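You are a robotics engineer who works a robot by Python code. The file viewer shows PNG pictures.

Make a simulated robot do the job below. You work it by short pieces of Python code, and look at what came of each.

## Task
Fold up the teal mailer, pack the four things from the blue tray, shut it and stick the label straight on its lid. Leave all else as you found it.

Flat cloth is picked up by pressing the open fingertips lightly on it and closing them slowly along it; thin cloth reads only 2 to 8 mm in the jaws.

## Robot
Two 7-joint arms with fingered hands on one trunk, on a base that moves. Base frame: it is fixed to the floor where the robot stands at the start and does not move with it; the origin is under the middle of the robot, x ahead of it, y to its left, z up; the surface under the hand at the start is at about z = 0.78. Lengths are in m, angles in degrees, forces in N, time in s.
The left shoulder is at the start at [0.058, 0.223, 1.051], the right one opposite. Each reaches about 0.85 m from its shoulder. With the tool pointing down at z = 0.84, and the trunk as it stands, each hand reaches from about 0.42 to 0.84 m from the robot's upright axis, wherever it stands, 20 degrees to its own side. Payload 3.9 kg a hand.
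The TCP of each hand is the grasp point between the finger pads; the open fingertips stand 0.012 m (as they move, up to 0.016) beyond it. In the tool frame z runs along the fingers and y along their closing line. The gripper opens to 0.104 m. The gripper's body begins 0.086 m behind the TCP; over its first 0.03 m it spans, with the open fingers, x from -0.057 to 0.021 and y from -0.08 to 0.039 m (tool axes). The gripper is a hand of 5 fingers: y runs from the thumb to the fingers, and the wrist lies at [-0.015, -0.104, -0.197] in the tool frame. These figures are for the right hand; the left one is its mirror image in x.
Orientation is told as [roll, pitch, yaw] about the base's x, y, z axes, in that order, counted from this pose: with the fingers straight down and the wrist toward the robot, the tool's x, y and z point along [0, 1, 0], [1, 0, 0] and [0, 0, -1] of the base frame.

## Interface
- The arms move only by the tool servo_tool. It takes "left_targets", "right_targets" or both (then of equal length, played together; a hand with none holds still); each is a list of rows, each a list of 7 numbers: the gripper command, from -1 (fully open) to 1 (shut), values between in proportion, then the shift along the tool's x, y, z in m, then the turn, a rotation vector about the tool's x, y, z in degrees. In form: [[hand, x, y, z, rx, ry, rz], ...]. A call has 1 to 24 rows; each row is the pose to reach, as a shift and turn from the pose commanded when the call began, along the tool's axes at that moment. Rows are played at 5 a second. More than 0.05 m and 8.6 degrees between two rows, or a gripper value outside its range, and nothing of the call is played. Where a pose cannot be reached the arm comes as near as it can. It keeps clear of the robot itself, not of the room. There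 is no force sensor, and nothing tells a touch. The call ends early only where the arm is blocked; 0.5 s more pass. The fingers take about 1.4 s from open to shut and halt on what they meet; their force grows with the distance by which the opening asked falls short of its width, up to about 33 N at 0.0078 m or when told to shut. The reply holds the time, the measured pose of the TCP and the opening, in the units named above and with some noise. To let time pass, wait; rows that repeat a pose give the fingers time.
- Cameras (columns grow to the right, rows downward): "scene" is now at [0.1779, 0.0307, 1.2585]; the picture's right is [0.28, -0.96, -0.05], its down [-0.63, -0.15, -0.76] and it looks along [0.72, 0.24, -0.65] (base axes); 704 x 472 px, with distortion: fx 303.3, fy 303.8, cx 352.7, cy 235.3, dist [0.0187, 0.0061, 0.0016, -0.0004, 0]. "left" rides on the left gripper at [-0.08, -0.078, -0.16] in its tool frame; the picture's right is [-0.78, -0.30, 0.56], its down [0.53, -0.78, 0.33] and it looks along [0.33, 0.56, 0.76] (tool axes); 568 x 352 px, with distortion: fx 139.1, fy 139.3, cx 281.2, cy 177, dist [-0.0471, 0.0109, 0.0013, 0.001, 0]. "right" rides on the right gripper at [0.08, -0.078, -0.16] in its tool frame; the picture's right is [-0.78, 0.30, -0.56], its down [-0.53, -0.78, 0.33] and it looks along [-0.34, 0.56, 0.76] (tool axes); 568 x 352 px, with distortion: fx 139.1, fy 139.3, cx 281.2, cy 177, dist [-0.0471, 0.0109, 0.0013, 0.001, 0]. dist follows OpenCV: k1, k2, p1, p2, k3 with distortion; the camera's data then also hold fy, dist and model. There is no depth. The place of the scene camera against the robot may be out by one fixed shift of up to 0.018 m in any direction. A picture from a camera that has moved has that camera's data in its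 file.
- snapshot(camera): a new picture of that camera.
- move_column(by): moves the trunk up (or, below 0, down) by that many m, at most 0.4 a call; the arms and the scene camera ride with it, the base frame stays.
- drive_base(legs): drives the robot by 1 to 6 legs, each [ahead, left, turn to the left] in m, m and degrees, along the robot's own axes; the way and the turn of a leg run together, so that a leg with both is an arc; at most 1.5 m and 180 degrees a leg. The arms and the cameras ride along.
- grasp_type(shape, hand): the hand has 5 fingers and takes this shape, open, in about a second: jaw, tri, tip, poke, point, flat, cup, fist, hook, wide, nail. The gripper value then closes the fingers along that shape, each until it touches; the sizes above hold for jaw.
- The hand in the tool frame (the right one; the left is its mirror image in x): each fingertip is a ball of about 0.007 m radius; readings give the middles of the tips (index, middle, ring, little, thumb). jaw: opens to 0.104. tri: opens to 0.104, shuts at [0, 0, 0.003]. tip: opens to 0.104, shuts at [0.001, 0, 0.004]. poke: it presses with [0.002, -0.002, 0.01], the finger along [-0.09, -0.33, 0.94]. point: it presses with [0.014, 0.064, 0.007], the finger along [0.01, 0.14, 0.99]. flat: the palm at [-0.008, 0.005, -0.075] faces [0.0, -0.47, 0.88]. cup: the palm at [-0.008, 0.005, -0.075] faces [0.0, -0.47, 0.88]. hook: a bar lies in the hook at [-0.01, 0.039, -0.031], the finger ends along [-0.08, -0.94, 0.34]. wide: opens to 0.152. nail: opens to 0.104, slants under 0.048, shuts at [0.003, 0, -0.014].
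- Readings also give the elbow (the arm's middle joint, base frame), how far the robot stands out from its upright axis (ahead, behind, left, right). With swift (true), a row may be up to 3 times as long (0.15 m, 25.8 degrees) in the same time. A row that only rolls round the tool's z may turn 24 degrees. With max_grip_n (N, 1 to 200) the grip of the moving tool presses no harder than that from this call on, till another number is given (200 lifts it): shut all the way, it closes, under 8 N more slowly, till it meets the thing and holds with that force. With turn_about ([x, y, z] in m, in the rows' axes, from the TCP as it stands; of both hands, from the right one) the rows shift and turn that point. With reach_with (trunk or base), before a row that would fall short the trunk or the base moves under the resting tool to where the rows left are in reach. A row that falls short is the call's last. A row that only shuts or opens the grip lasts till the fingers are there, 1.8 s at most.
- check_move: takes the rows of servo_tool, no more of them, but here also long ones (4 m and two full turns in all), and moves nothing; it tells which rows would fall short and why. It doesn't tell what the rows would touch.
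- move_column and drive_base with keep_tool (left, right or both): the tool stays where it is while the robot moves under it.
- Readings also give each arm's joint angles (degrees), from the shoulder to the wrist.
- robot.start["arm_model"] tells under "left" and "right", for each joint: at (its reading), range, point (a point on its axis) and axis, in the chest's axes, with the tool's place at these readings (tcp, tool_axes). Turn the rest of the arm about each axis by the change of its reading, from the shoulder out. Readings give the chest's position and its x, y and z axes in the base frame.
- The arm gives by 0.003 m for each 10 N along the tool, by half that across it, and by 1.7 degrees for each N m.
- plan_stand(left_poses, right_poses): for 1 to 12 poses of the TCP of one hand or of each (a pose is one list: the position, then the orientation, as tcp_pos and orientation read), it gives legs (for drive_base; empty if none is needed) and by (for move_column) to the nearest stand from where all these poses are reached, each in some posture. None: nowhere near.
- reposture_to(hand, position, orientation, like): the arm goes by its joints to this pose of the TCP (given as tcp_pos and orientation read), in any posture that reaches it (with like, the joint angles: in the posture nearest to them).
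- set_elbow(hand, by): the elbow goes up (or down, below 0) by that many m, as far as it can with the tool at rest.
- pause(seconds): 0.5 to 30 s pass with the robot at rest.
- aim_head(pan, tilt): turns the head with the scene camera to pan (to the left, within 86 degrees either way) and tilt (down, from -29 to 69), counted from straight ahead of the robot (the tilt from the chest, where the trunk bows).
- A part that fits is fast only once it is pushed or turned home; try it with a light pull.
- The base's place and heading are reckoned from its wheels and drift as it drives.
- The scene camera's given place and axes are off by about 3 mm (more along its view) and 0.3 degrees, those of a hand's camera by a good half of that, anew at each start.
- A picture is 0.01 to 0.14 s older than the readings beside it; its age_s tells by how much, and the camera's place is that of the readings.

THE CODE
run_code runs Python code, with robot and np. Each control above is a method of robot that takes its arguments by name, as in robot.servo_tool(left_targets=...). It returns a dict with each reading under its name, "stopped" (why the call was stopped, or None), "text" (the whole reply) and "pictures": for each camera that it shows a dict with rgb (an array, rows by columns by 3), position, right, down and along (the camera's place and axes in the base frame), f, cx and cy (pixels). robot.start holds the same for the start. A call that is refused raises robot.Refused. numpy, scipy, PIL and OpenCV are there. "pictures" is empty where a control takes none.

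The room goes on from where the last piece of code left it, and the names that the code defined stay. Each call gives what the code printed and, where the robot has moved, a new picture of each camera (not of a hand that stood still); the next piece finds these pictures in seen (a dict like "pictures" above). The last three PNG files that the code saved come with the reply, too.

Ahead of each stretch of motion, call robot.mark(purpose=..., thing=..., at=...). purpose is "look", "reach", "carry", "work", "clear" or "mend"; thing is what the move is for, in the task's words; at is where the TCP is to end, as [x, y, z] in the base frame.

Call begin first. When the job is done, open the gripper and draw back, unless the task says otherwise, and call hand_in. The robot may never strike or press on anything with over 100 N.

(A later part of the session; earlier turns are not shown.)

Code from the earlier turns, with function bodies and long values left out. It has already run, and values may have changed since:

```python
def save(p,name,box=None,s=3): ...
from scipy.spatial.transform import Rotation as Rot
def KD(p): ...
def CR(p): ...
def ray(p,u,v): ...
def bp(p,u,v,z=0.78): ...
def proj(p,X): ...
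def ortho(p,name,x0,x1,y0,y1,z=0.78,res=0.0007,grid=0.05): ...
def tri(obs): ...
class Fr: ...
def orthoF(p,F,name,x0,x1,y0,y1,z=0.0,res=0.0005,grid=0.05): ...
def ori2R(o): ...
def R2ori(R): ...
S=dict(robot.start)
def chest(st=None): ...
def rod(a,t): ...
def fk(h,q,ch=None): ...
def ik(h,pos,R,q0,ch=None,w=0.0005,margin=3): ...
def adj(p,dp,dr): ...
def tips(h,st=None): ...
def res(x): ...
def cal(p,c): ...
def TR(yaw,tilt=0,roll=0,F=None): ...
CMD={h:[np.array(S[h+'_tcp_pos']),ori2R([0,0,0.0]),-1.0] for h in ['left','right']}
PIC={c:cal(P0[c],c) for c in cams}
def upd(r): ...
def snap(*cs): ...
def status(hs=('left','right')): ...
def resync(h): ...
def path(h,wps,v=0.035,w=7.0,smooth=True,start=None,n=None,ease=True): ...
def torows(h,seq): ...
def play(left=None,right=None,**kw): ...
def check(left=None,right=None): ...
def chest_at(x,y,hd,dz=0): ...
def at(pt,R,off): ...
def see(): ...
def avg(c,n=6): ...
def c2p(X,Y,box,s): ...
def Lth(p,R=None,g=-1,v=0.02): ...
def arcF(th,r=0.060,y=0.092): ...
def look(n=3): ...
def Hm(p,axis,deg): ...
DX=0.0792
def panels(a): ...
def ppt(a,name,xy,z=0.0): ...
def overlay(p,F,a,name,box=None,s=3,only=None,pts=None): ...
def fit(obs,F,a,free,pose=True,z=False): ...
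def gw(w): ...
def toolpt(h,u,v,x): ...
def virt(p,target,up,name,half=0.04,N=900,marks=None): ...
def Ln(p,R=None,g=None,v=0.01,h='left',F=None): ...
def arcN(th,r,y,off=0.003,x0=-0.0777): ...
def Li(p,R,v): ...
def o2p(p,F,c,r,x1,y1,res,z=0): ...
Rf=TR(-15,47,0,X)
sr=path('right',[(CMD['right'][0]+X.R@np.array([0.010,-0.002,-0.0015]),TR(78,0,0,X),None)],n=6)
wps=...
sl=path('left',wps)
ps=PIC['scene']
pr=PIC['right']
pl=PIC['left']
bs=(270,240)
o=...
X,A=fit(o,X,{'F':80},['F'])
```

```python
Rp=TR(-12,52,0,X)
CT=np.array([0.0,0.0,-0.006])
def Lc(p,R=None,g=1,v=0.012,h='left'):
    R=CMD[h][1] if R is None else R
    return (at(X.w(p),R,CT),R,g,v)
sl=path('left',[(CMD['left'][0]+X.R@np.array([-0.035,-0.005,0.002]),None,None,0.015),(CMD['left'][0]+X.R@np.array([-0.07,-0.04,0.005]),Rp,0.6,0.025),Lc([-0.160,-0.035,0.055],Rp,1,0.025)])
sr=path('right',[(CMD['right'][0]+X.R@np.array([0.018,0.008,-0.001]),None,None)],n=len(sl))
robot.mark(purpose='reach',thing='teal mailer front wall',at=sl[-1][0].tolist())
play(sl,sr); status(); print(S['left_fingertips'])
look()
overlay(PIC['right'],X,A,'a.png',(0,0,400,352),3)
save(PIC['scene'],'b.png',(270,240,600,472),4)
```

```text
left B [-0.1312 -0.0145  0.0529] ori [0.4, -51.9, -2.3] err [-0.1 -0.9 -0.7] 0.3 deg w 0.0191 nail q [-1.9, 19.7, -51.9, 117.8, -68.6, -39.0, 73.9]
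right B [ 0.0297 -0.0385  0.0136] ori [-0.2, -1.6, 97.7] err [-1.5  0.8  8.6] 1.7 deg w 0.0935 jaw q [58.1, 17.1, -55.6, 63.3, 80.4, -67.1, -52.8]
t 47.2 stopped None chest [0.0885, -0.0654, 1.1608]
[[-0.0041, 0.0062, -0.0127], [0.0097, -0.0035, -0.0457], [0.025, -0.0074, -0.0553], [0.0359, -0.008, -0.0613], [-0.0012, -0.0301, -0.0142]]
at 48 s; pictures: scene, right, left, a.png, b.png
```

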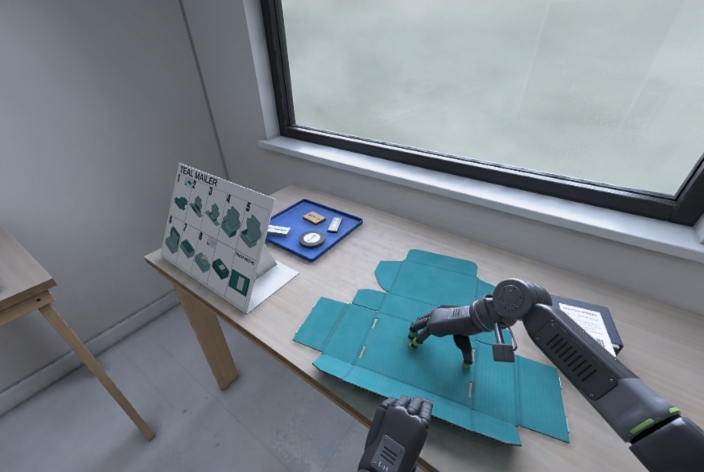

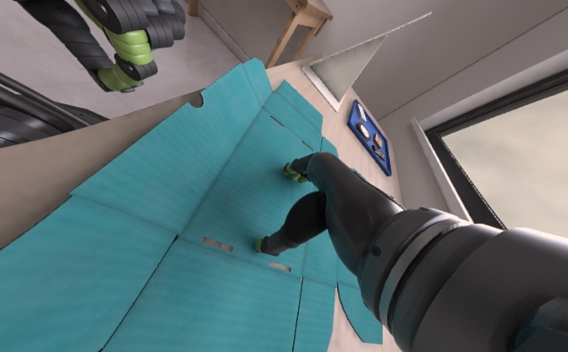

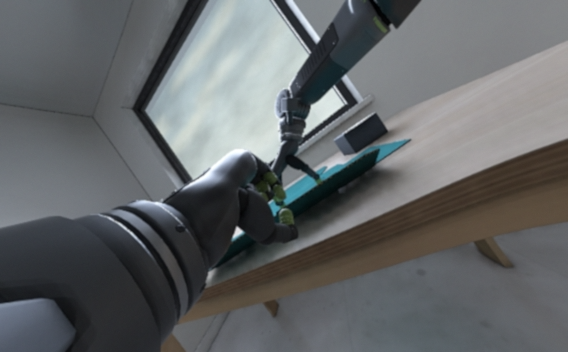

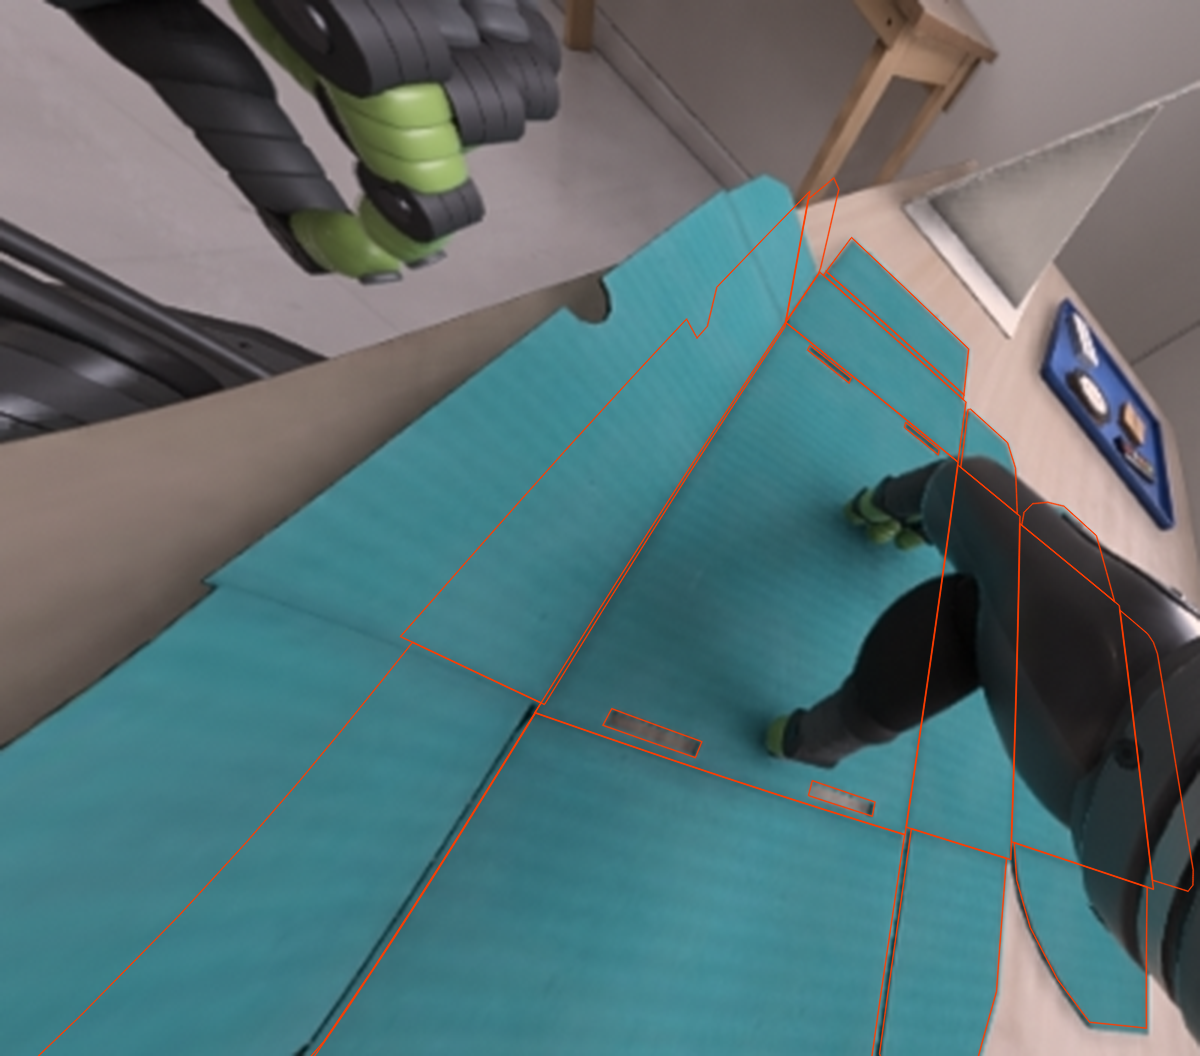

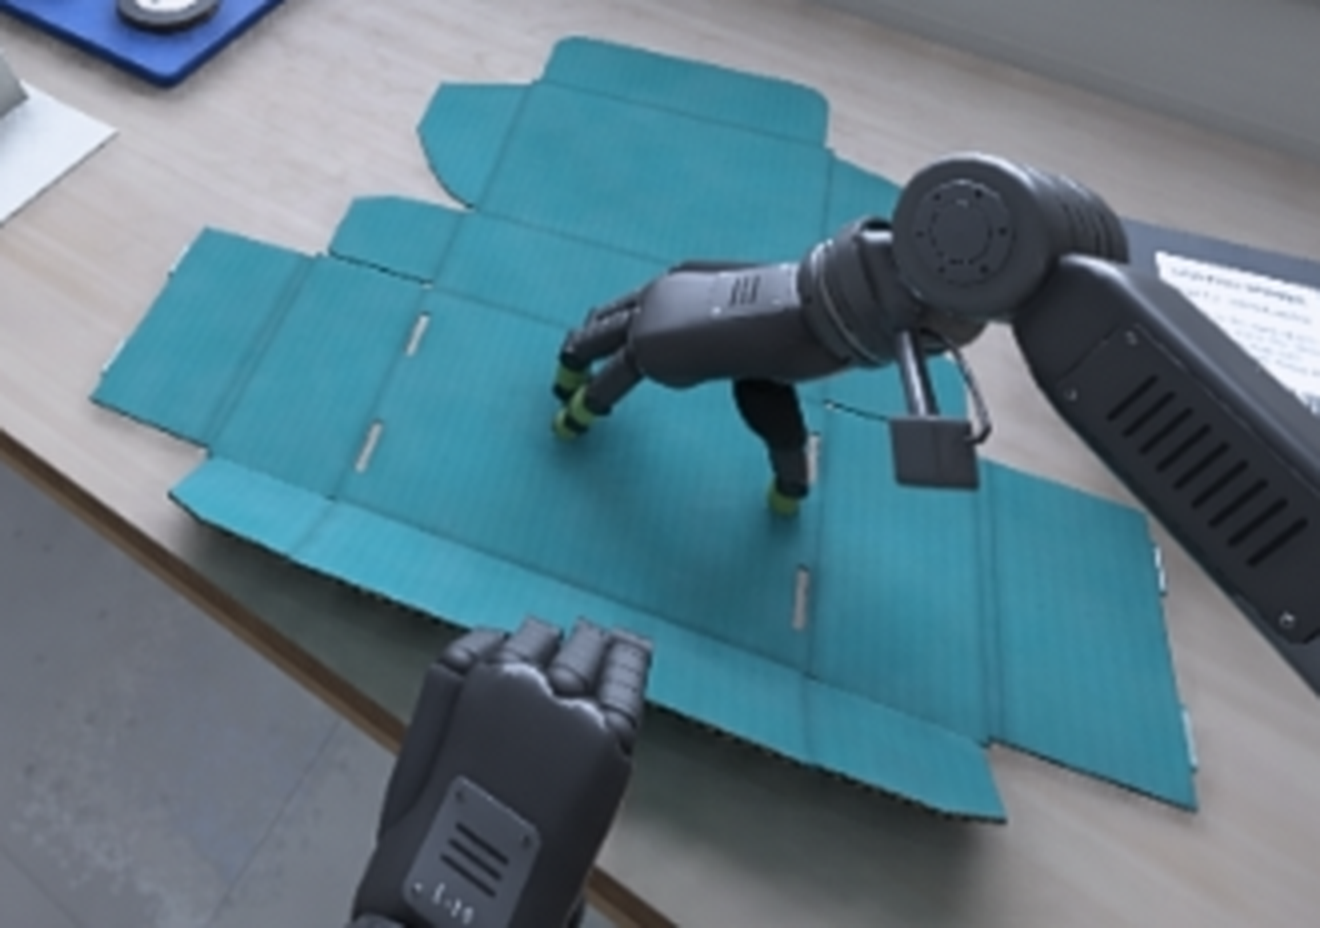

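```python
ps=PIC['scene']; pr=PIC['right']; pl=PIC['left']
o=[(ps,c2p(a,b,bs,4),k,xy) for a,b,k,xy in [(1005,821,'eFR',(-0.1355,-0.1916)),(168,493,'eFL',(-0.1355,0.1916))]]
o+=[(pr,c2p(a,b,(0,0),3),k,xy) for a,b,k,xy in [(203,580,'F',(-0.1545,-0.117)),(603,315,'F',(-0.1435,0))]]
_,A=fit(o,X,{'F':40},['F'],pose=False)
r=robot.check_move(left_targets=[[1,0,0,0,0,0,0]]); print(r['text'])
overlay(pr,X,A,'a.png',(0,0,400,352),3)
virt(pr,np.array(S['left_tcp_pos']),np.array([0,0,1.]),'b.png',0.045,marks=tips('left')[[0,4]])
```

```text
pose [0.6273 0.0968 0.7823] 10.0 {'F': np.float64(34.4)} res [1.5, 0.7, 0.8, 0.8, 1.4, -0.6, 0.2, 1.9]
every row is in reach
left fingertips at the last pose, as now bent (base frame): [[0.471, 0.03, 0.845], [0.436, 0.045, 0.864], [0.427, 0.062, 0.866], [0.423, 0.073, 0.87], [0.465, 0.033, 0.839]]
at 50 s; pictures: scene, left, a.png, b.png
```

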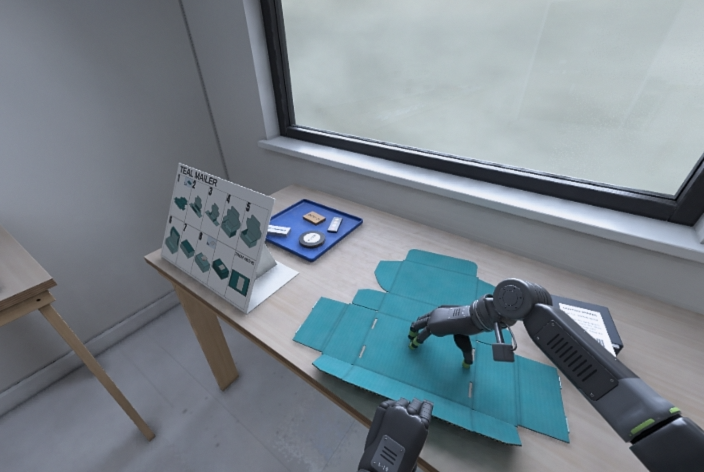

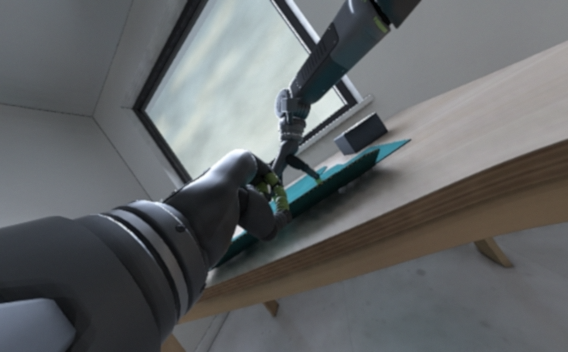

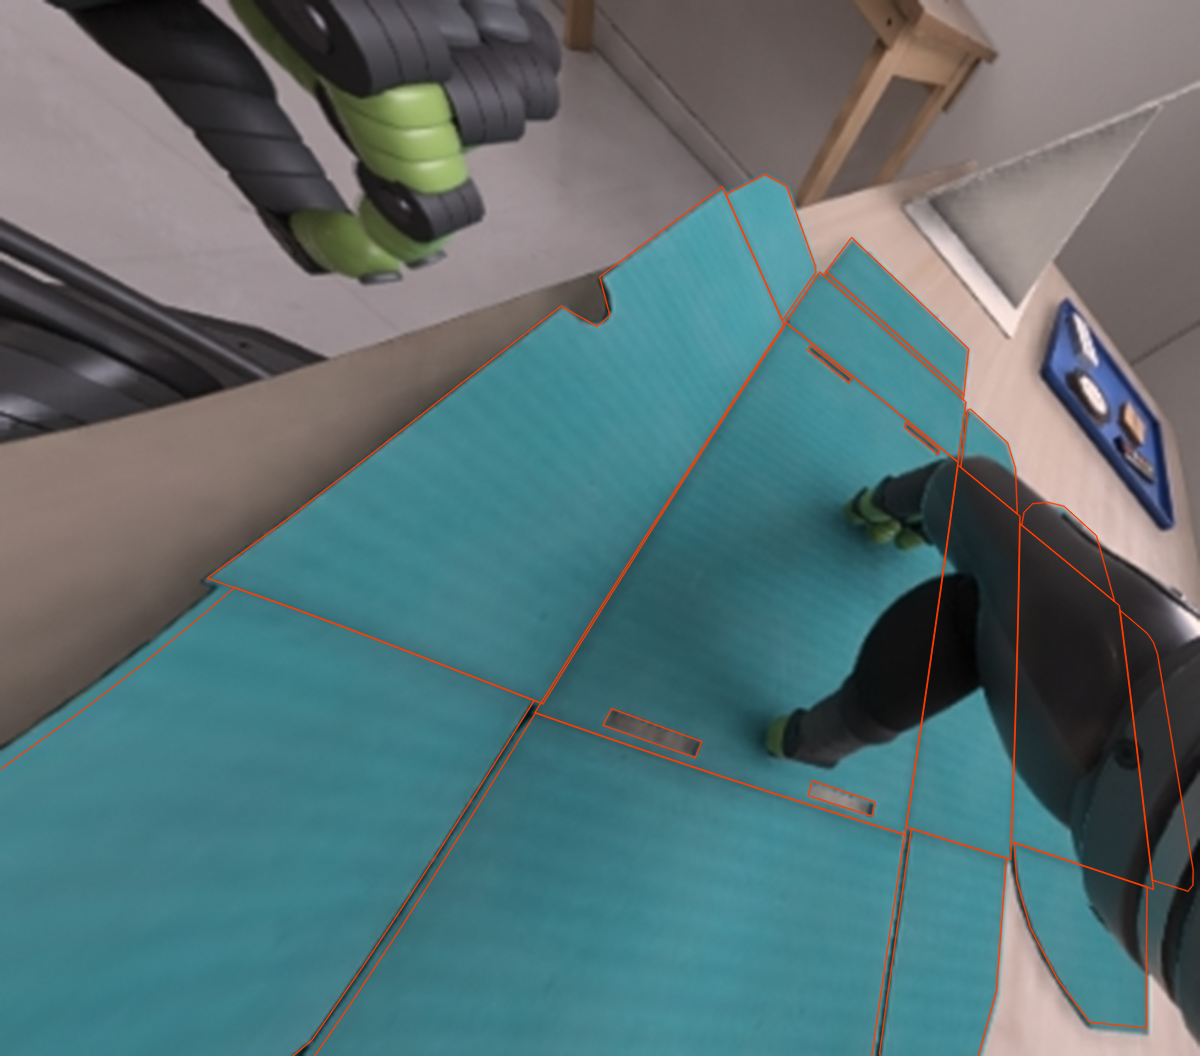

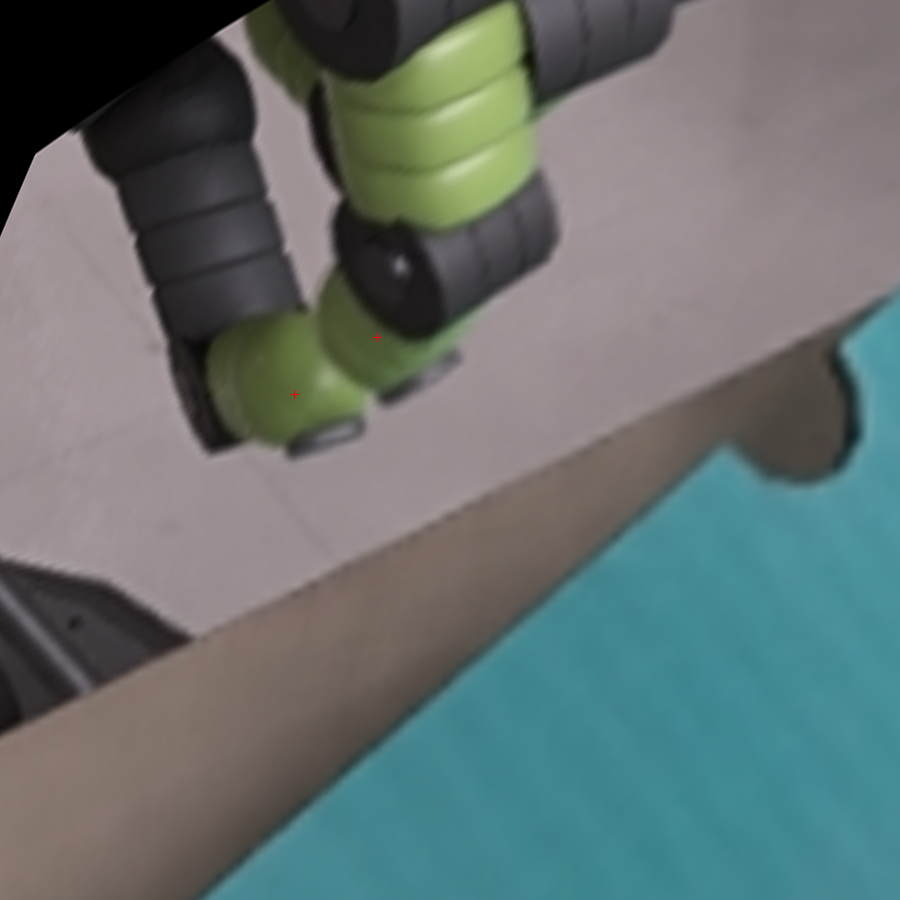

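```python
g42=gw(0.042)
Rf=TR(-10,40,0,X); Rf2=TR(-10,53,0,X)
sl=path('left',[Ln([-0.172,-0.035,0.042],TR(-11,46,0,X),g42,v=0.012),Ln([-0.158,-0.035,0.026],Rf,g42,v=0.012)],n=7)
sr=path('right',[(CMD['right'][0]+X.R@np.array([0.024,0.004,0.0]),None,None)],n=7)
robot.mark(purpose='reach',thing='teal mailer front wall',at=sl[-1][0].tolist())
play(sl,sr); print(S['left_width'],S['left_fingertips'])
wps=[Ln([-0.131,-0.035,0.027],Rf,v=0.014)]+[Ln(arcN(t,r,-0.035,x0=-0.0792),TR(-10,tl,0,X),v=0.011) for t,r,tl in [(45,0.059,43),(60,0.062,46),(75,0.063,48),(90,0.063,50),(105,0.063,52),(118,0.063,53),(131,0.063,53)]]
sl=path('left',wps)
robot.mark(purpose='work',thing='teal mailer front wall',at=sl[-1][0].tolist())
play(sl); status(); print(S['left_fingertips'])
look()
overlay(PIC['right'],X,{'F':131},'a.png',(0,0,400,352),3)
overlay(PIC['scene'],X,{'F':131},'b.png',(270,240,600,472),4)
```

```text
0.0428 [[-0.001, 0.028, -0.0137], [0.0075, -0.0038, -0.0481], [0.025, -0.0074, -0.0553], [0.0369, -0.0081, -0.0619], [-0.0004, -0.0286, -0.015]]
left B [-0.0004 -0.0275  0.0656] ori [0.0, -53.3, -0.2] err [ 0.4 -0.4  2.9] 0.4 deg w 0.0426 nail q [14.1, 10.7, -45.4, 100.8, -57.5, -33.1, 70.1]
right B [ 0.0585 -0.0354  0.0125] ori [-0.5, -1.2, 97.4] err [2.5 3.5 7.5] 1.3 deg w 0.0936 jaw q [61.3, 12.6, -54.9, 52.8, 81.1, -67.4, -58.1]
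t 54.7 stopped None chest [0.0889, -0.0645, 1.1596]
[[-0.001, 0.028, -0.0137], [0.0075, -0.0038, -0.0481], [0.025, -0.0074, -0.0553], [0.0369, -0.0081, -0.0619], [0.0, -0.0277, -0.0153]]
at 55 s; pictures: scene, right, left, a.png, b.png
```

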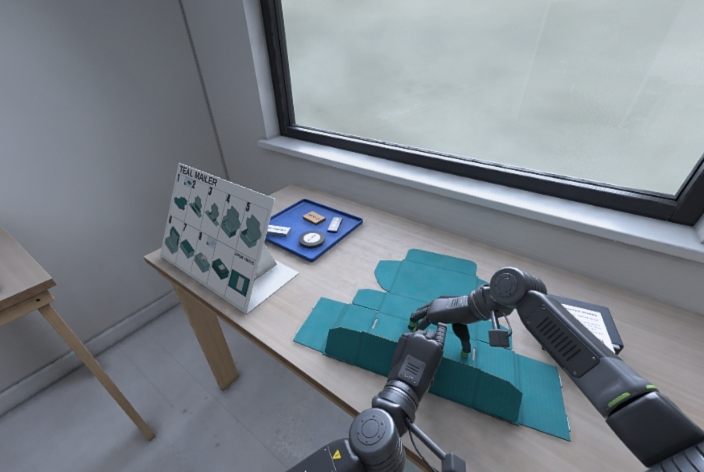

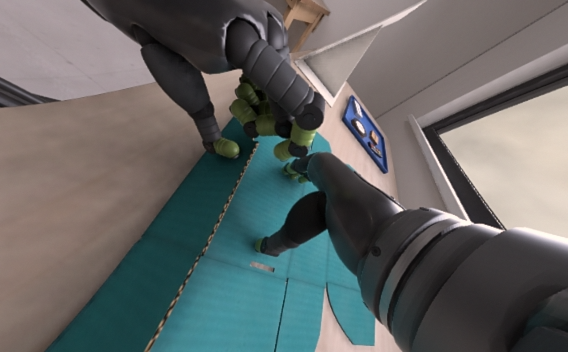

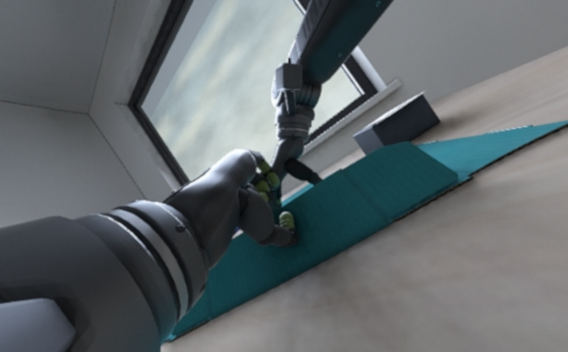

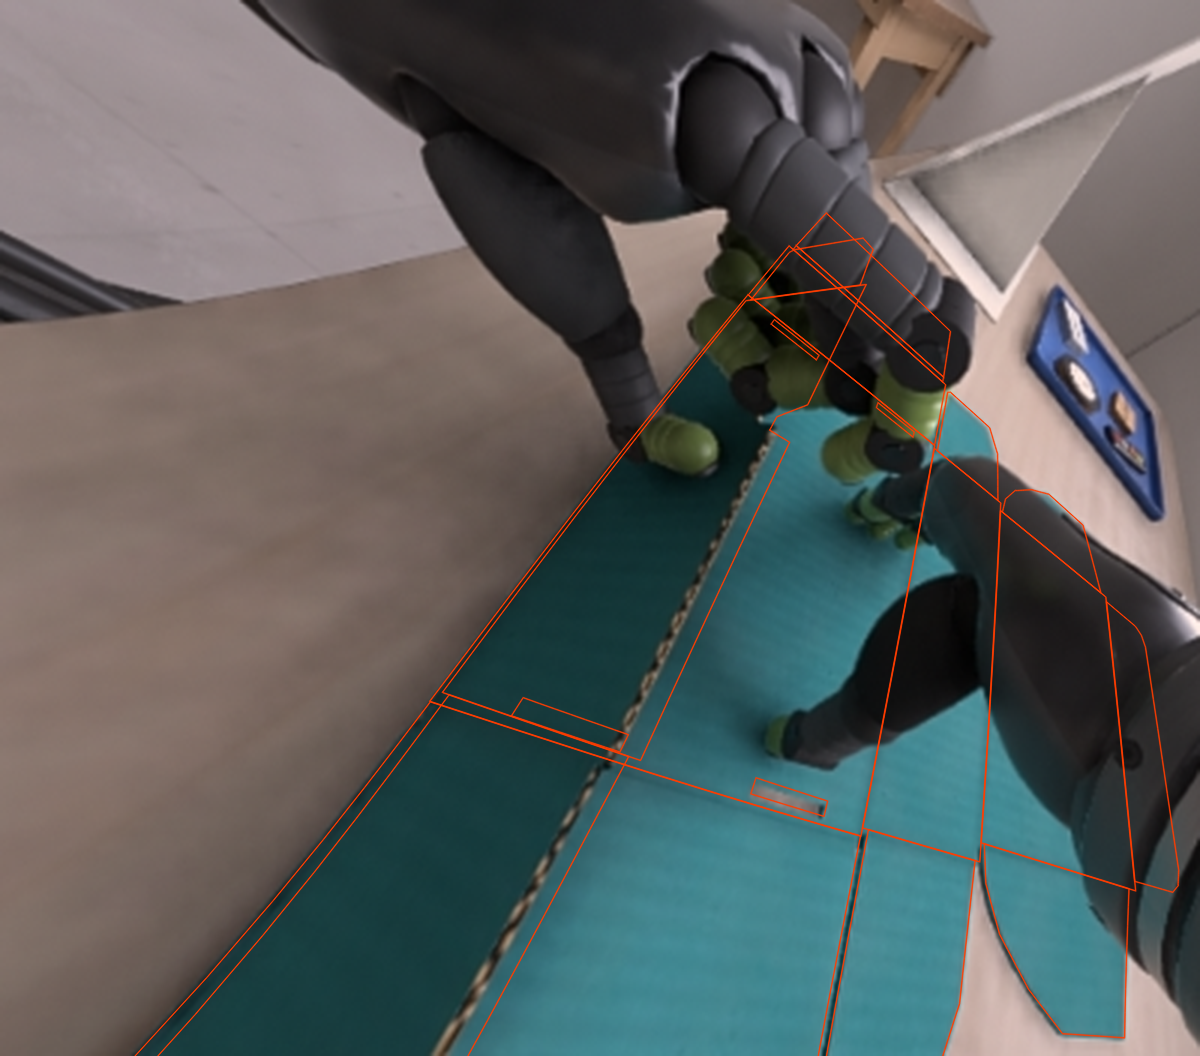

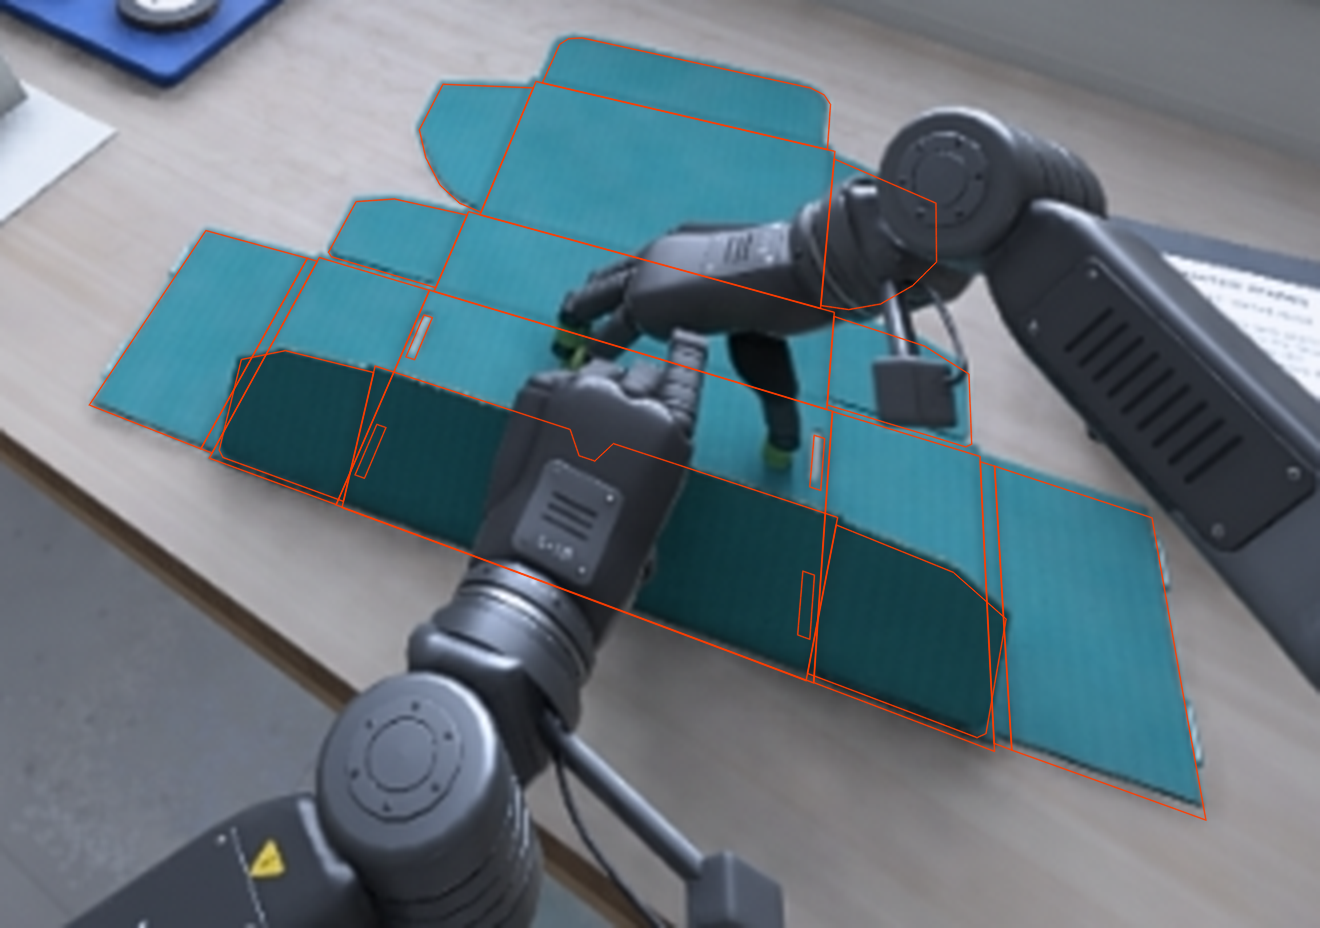

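```python
robot.mark(purpose='work',thing='teal mailer front wall',at=Ln(arcN(135,0.063,-0.035,x0=-0.0792))[0].tolist())
wps=[Ln(arcN(135,0.063,-0.035,x0=-0.0792),v=0.004)]
play(path('left',wps))
wps=[Ln(arcN(t,r,-0.035,x0=-0.0792),TR(-10,tl,0,X),v=0.016) for t,r,tl in [(115,0.063,50),(95,0.064,46),(78,0.068,40)]]+[Ln([-0.115,-0.015,0.095],TR(-6,25,0,X),v=0.025),(X.w([-0.10,0.02,0.135]),TR(0,6,0,X),None,0.03)]
sl=path('left',wps)
sr=path('right',[(CMD['right'][0],None,None)],n=4)+path('right',[(CMD['right'][0]+np.array([0,-0.005,0.04]),None,None),(X.w([0.03,-0.16,0.16]),TR(45,10,20,X),None)],n=max(len(sl)-4,9))
robot.mark(purpose='clear',thing='teal mailer front wall',at=sl[-1][0].tolist())
play(sl,sr); status()
look()
overlay(PIC['scene'],X,{'F':90},'b.png',(270,240,600,472),4)
overlay(PIC['right'],X,{'F':90},'a.png',(0,0,400,352),3)
```

```text
left B [-0.0703  0.0389  0.1364] ori [0.1, -5.8, 9.9] err [-0.8  2.3 -0.9] 0.2 deg w 0.0433 nail q [39.0, 11.9, -42.9, 121.8, 7.2, -106.0, 42.1]
right B [ 0.0411 -0.1558  0.1633] ori [20.1, -10.0, 54.9] err [ 0.1 -0.1  1. ] 0.1 deg w 0.1037 jaw q [56.4, 39.4, -40.6, 85.1, 85.6, -65.6, -7.5]
t 59.7 stopped None chest [0.0914, -0.0654, 1.1589]
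at 60 s; pictures: scene, right, left, b.png, a.png
```

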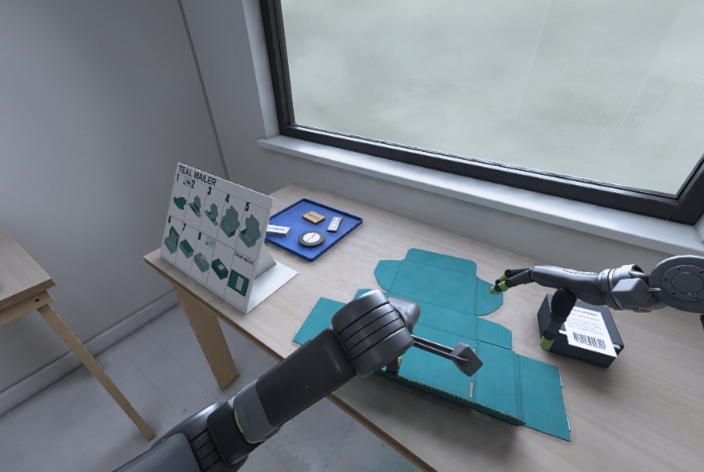

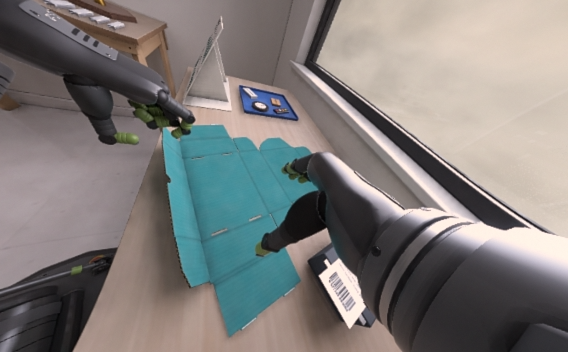

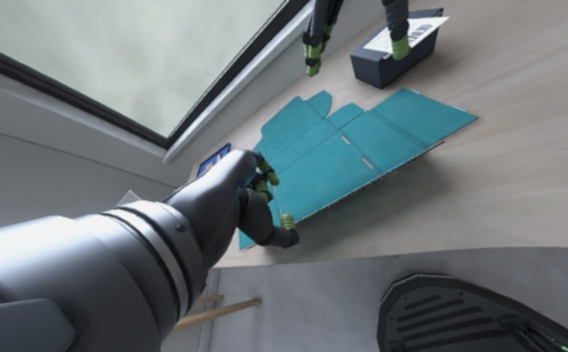

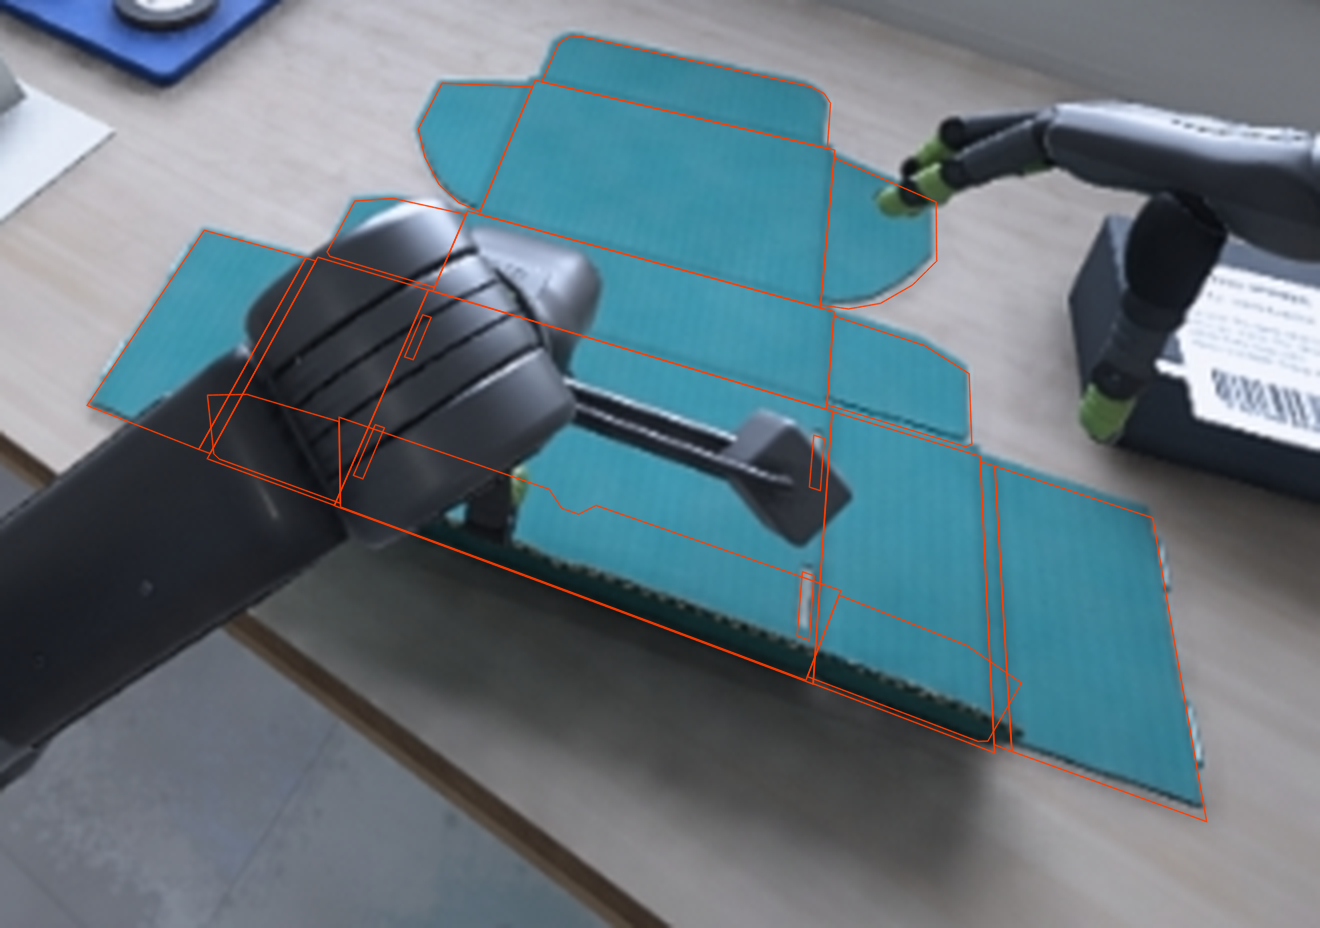

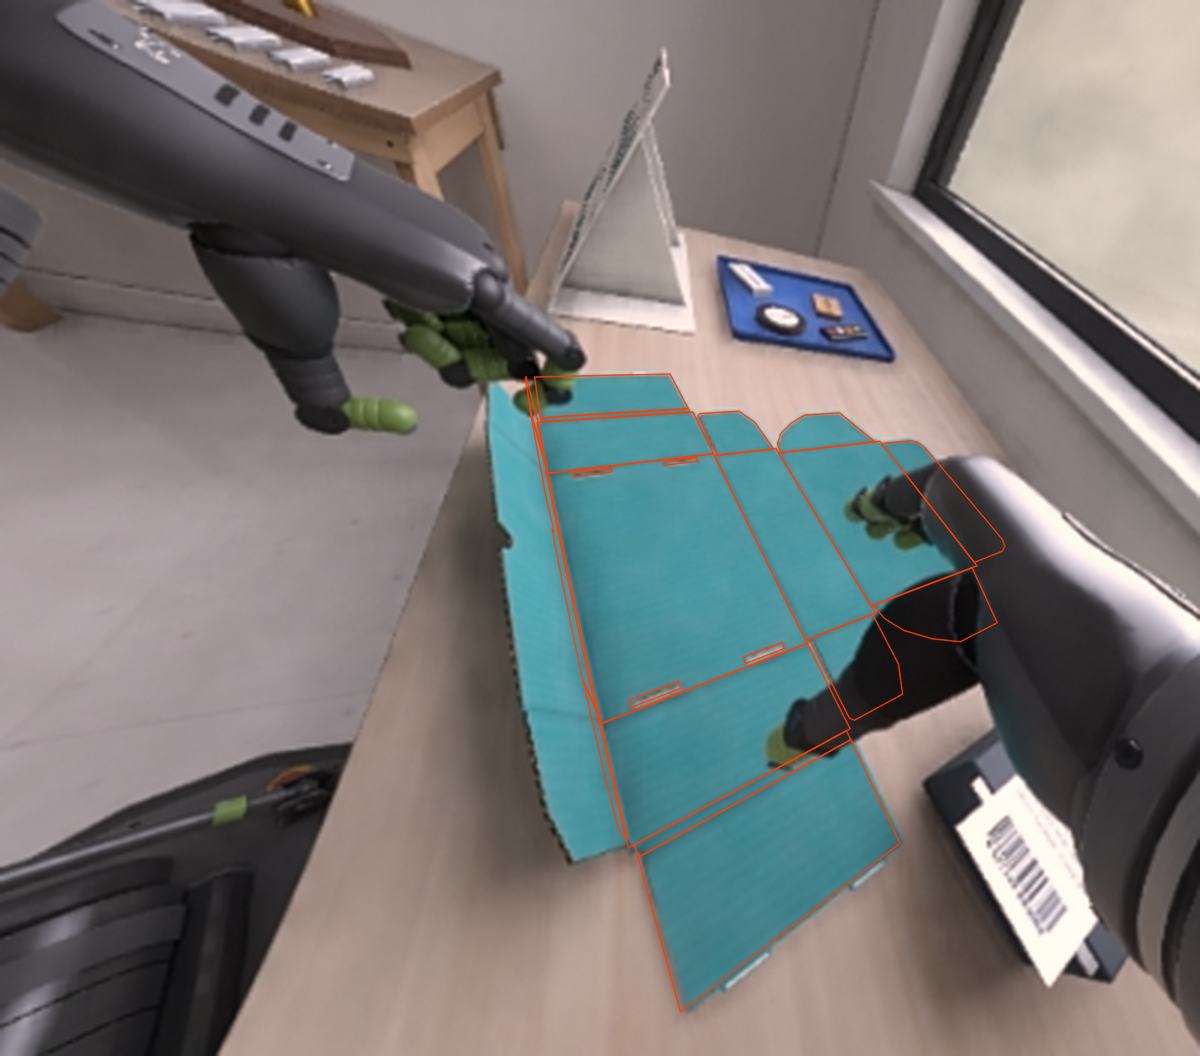

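```python
ps=PIC['scene']; pr=PIC['right']
o=[(ps,c2p(1022,735,bs,4),'eFR',(-0.1355,-0.1916)),(pr,c2p(572,860,(0,0),3),'eFR',(-0.1355,-0.1916)),(pr,c2p(510,540,(0,0),3),'F',(-0.1435,0)),(pr,c2p(490,382,(0,0),3),'eFL',(-0.1355,0.1916))]
X=Fr(*(X.w([0.001,0,0])[:2]),10.2,0.7823)
_,A=fit(o,X,{'F':67},['F'],pose=False)
# table edge from several views
E=[]
for p,uvs in ((pr,[(150/1,157),(133,205),(118,247),(95,300),(80,335)]),(PIC['left'],[(225,267),(300,262),(400,255),(500,249)])):
    E+= [bp(p,u,v,0.7793) for u,v in uvs]
E=np.array(E); print(E.round(4)); print(np.polyfit(E[:,1],E[:,0],1))
Rg=TR(0,23,0,X)
th=np.radians(A['F'])
def wallpt(r,y,th=th): return np.array([-DX-r*np.cos(th)-0.0012,y,r*np.sin(th)-0.001])
pg=X.w(wallpt(0.053,0.035))
robot.mark(purpose='reach',thing='teal mailer front wall',at=pg.tolist())
upd(robot.aim_head(pan=0,tilt=50))
upd(robot.grasp_type(shape='jaw',hand='left')); CMD['left'][2]=-1
sl=path('left',[(X.w(wallpt(0.10,0.035)),Rg,gw(0.05),0.015),(pg,Rg,gw(0.04),0.014)])
play(sl); status(['left']); print(S['left_fingertips'])
look(); save(PIC['right'],'a.png',(0,0,400,352),3)
```

```text
pose [0.6283 0.097  0.7823] 10.2 {'F': np.float64(65.8)} res [0.2, 1.4, -0.3, -0.7, 0.1, 0.1, 2.3, -0.0]
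[[ 4.561e-01  2.078e-01  7.793e-01]
 [ 4.495e-01  6.740e-02  7.793e-01]
 [ 4.453e-01 -1.330e-02  7.793e-01]
 [ 4.392e-01 -8.190e-02  7.793e-01]
 [ 4.385e-01 -1.140e-01  7.793e-01]
 [ 4.735e-01  4.188e-01  7.793e-01]
 [ 4.593e-01  1.684e-01  7.793e-01]
 [ 4.468e-01 -5.000e-04  7.793e-01]
 [ 4.406e-01 -9.400e-02  7.793e-01]]
[0.06462559 0.44585436]
left B [-0.0687  0.0532  0.0498] ori [0.1, -22.7, 10.1] err [0.6 2.2 0.2] 0.3 deg w 0.0385 jaw q [22.6, 23.7, -52.5, 121.9, -16.5, -76.4, 54.0]
t 64.0 stopped None chest [0.0906, -0.0638, 1.1609]
[[-0.0064, 0.0258, 0.0038], [0.0112, 0.026, 0.0044], [0.027, 0.0276, -0.0001], [0.0433, 0.0304, -0.0117], [0.0003, -0.0259, 0.003]]
at 64 s; pictures: scene, left, a.png
```

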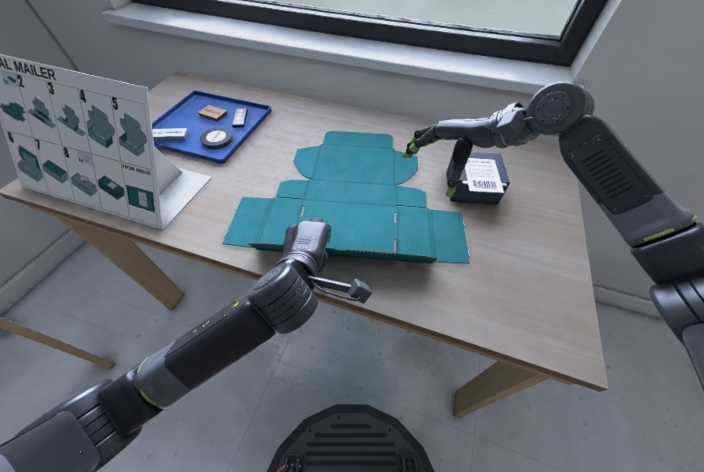

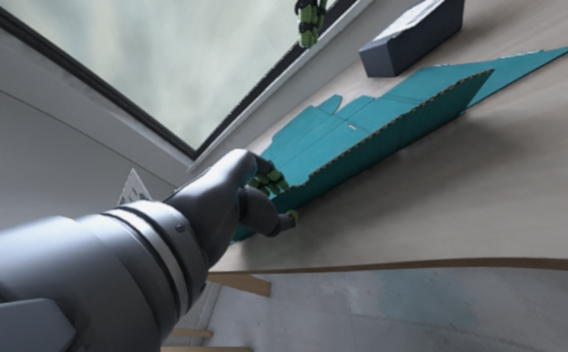

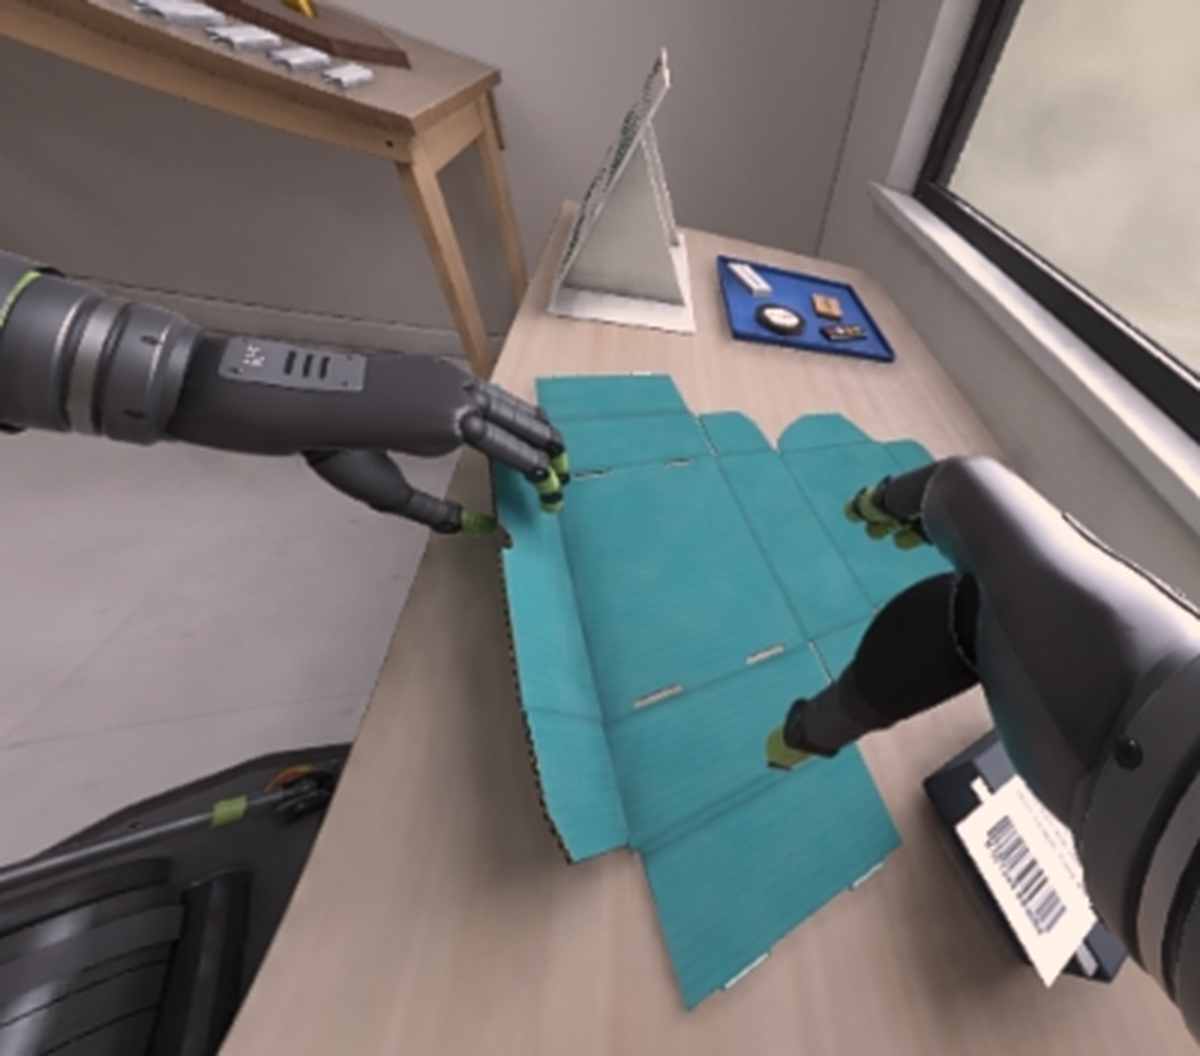

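```python
T=Fr(0.4521,0.10,-3.6,0.7823)
X2=Fr(*T.w([0.044,0,0])[:2],-3.6,0.7823); X3=Fr(*T.w([0.084,0,0])[:2],-3.6,0.7823)
def carry(h,Fa,Fb,pose=None):
    p,R=(pose or CMD[h])[:2]
    return Fb.w(Fa.l(p)),Fb.R@Fa.R.T@R
p2,R2=carry('left',X,X2)
def seesaw(beta,tilt):
    q=T.l(p2)-np.array([0,0,-0.003]); q=Rot.from_euler('y',-beta,degrees=True).apply(q)+np.array([0,0,-0.003])
    return T.w(q),TR(0,tilt,0,T)
Rr=TR(85,40,0,T)
ch=chest()
q=np.array(S['left_joint angles'])
for nm,(p,R) in {'pull':(p2,R2),'see':seesaw(35,48),'hold':(X3.w([-0.075,-0.02,0.012]),TR(0,0,0,T))}.items():
    q,e,ea,pp=ik('left',p,R,q); print(nm,q.round(0),round(e,4),round(ea,1),T.l(pp[3]).round(2),T.l(pp[5]).round(2))
q=np.array(S['right_joint angles'])
for nm,p in {'pre':[0.225,-0.215,0.03],'in':[0.234,-0.085,0.022],'up':[0.175,-0.085,0.06],'end':[0.105,-0.085,0.025]}.items():
    q,e,ea,pp=ik('right',T.w(p),Rr,q); print(nm,q.round(0),round(e,4),round(ea,1),T.l(pp[3]).round(2),T.l(pp[5]).round(2))
check(left=[(p2,R2,1),(*seesaw(35,48),1)],right=[(T.w([0.225,-0.215,0.03]),Rr,1),(T.w([0.234,-0.085,0.022]),Rr,1)]);
```

```text
pull [ 15.  52. -61. 141. -18. -63.  65.] 0.003 0.2 [-0.42  0.29  0.17] [-0.23  0.05  0.19]
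see [  6.  54. -74. 124. -79. -56. 108.] 0.0 0.0 [-0.45  0.28  0.17] [-0.29  0.05  0.06]
hold [ 41.  31. -69. 122.  17. -83.  57.] 0.0 0.0 [-0.26  0.24  0.16] [-0.1  -0.    0.21]
pre [ 26.  35. -16.  72. 114. -64. -85.] 0.0 0.0 [-0.06 -0.52  0.13] [ 0.22 -0.42  0.11]
in [ 35.  22. -25.  65. 105. -56. -82.] 0.0 0.0 [-0.04 -0.44  0.13] [ 0.23 -0.29  0.11]
up [ 27.  28. -26.  87. 100. -49. -67.] 0.0 0.0 [-0.06 -0.48  0.12] [ 0.17 -0.29  0.14]
end [ 16.  30. -27.  98.  96. -43. -67.] 0.0 0.0 [-0.11 -0.5   0.1 ] [ 0.1  -0.29  0.11]
every row is in reach
left fingertips at the last pose, as now bent (base frame): [[0.398, 0.133, 0.804], [0.399, 0.15, 0.804], [0.398, 0.166, 0.809], [0.392, 0.182, 0.818], [0.363, 0.141, 0.766]]
right fingertips at the last pose, as now bent (base frame): [[0.683, 0.048, 0.84], [0.699, 0.046, 0.839], [0.716, 0.041, 0.842], [0.729, 0.025, 0.855], [0.675, -0.044, 0.764]]
at 64 s; pictures: scene
```

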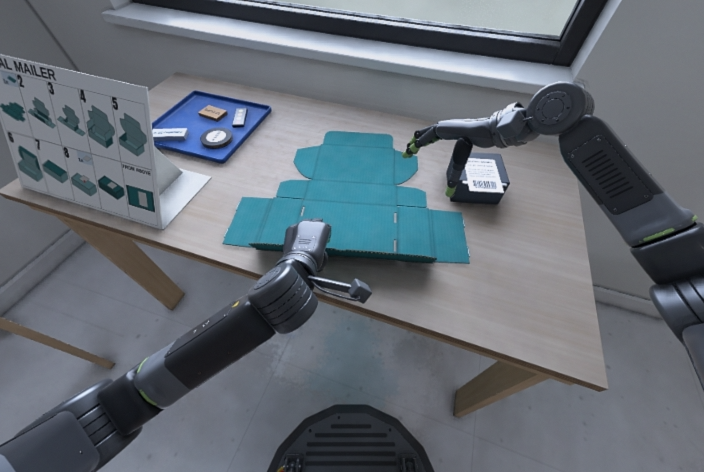

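```python
robot.mark(purpose='carry',thing='teal mailer (to the table edge)',at=p2.tolist())
play(left=[(CMD['left'][0],CMD['left'][1],1.0)],max_grip_n=22); print(S['left_width'],S['left_fingertips'])
sl=path('left',[(p2,TR(0,31,0,T),1,0.014)])
sr=path('right',[(T.w([0.22,-0.225,0.12]),TR(80,34,0,T),0.9)],n=len(sl))
play(sl,sr); status(); print(S['left_fingertips'],S['right_fingertips'])
look()
overlay(PIC['scene'],X2,A,'a.png',(190,110,520,340),4)
overlay(PIC['right'],X2,A,'b.png',(0,0,400,352),3)
```

```text
0.0001 [[-0.0044, 0.0029, 0.0029], [0.013, 0.0023, 0.0044], [0.0276, 0.003, 0.0008], [0.0431, 0.0026, -0.0118], [0.0001, -0.0088, 0.0018]]
left B [-0.1843  0.1113  0.0493] ori [0.2, -31.0, -3.8] err [-1.2  1.5 -0.3] 0.2 deg w 0.0001 jaw q [0.8, 50.4, -51.8, 140.1, -31.2, -53.4, 65.4]
right B [-0.0063 -0.2273  0.1201] ori [0.1, -34.0, 76.2] err [ 1.1  1.1 -2.2] 0.2 deg w 0.0058 jaw q [28.4, 48.6, -20.9, 91.5, 109.9, -53.6, -60.8]
t 69.8 stopped None chest [0.0891, -0.0644, 1.1586]
[[-0.0089, 0.0053, 0.0039], [0.0102, 0.0028, 0.0037], [0.0266, 0.0013, 0.0002], [0.042, 0.0005, -0.0117], [-0.0017, -0.0077, 0.0013]] [[0.0058, 0.0098, 0.0039], [-0.0113, 0.0092, 0.0037], [-0.0271, 0.0098, -0.0001], [-0.0421, 0.0127, -0.012], [-0.0004, -0.0099, 0.0035]]
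at 70 s; pictures: scene, right, left, a.png, b.png
```

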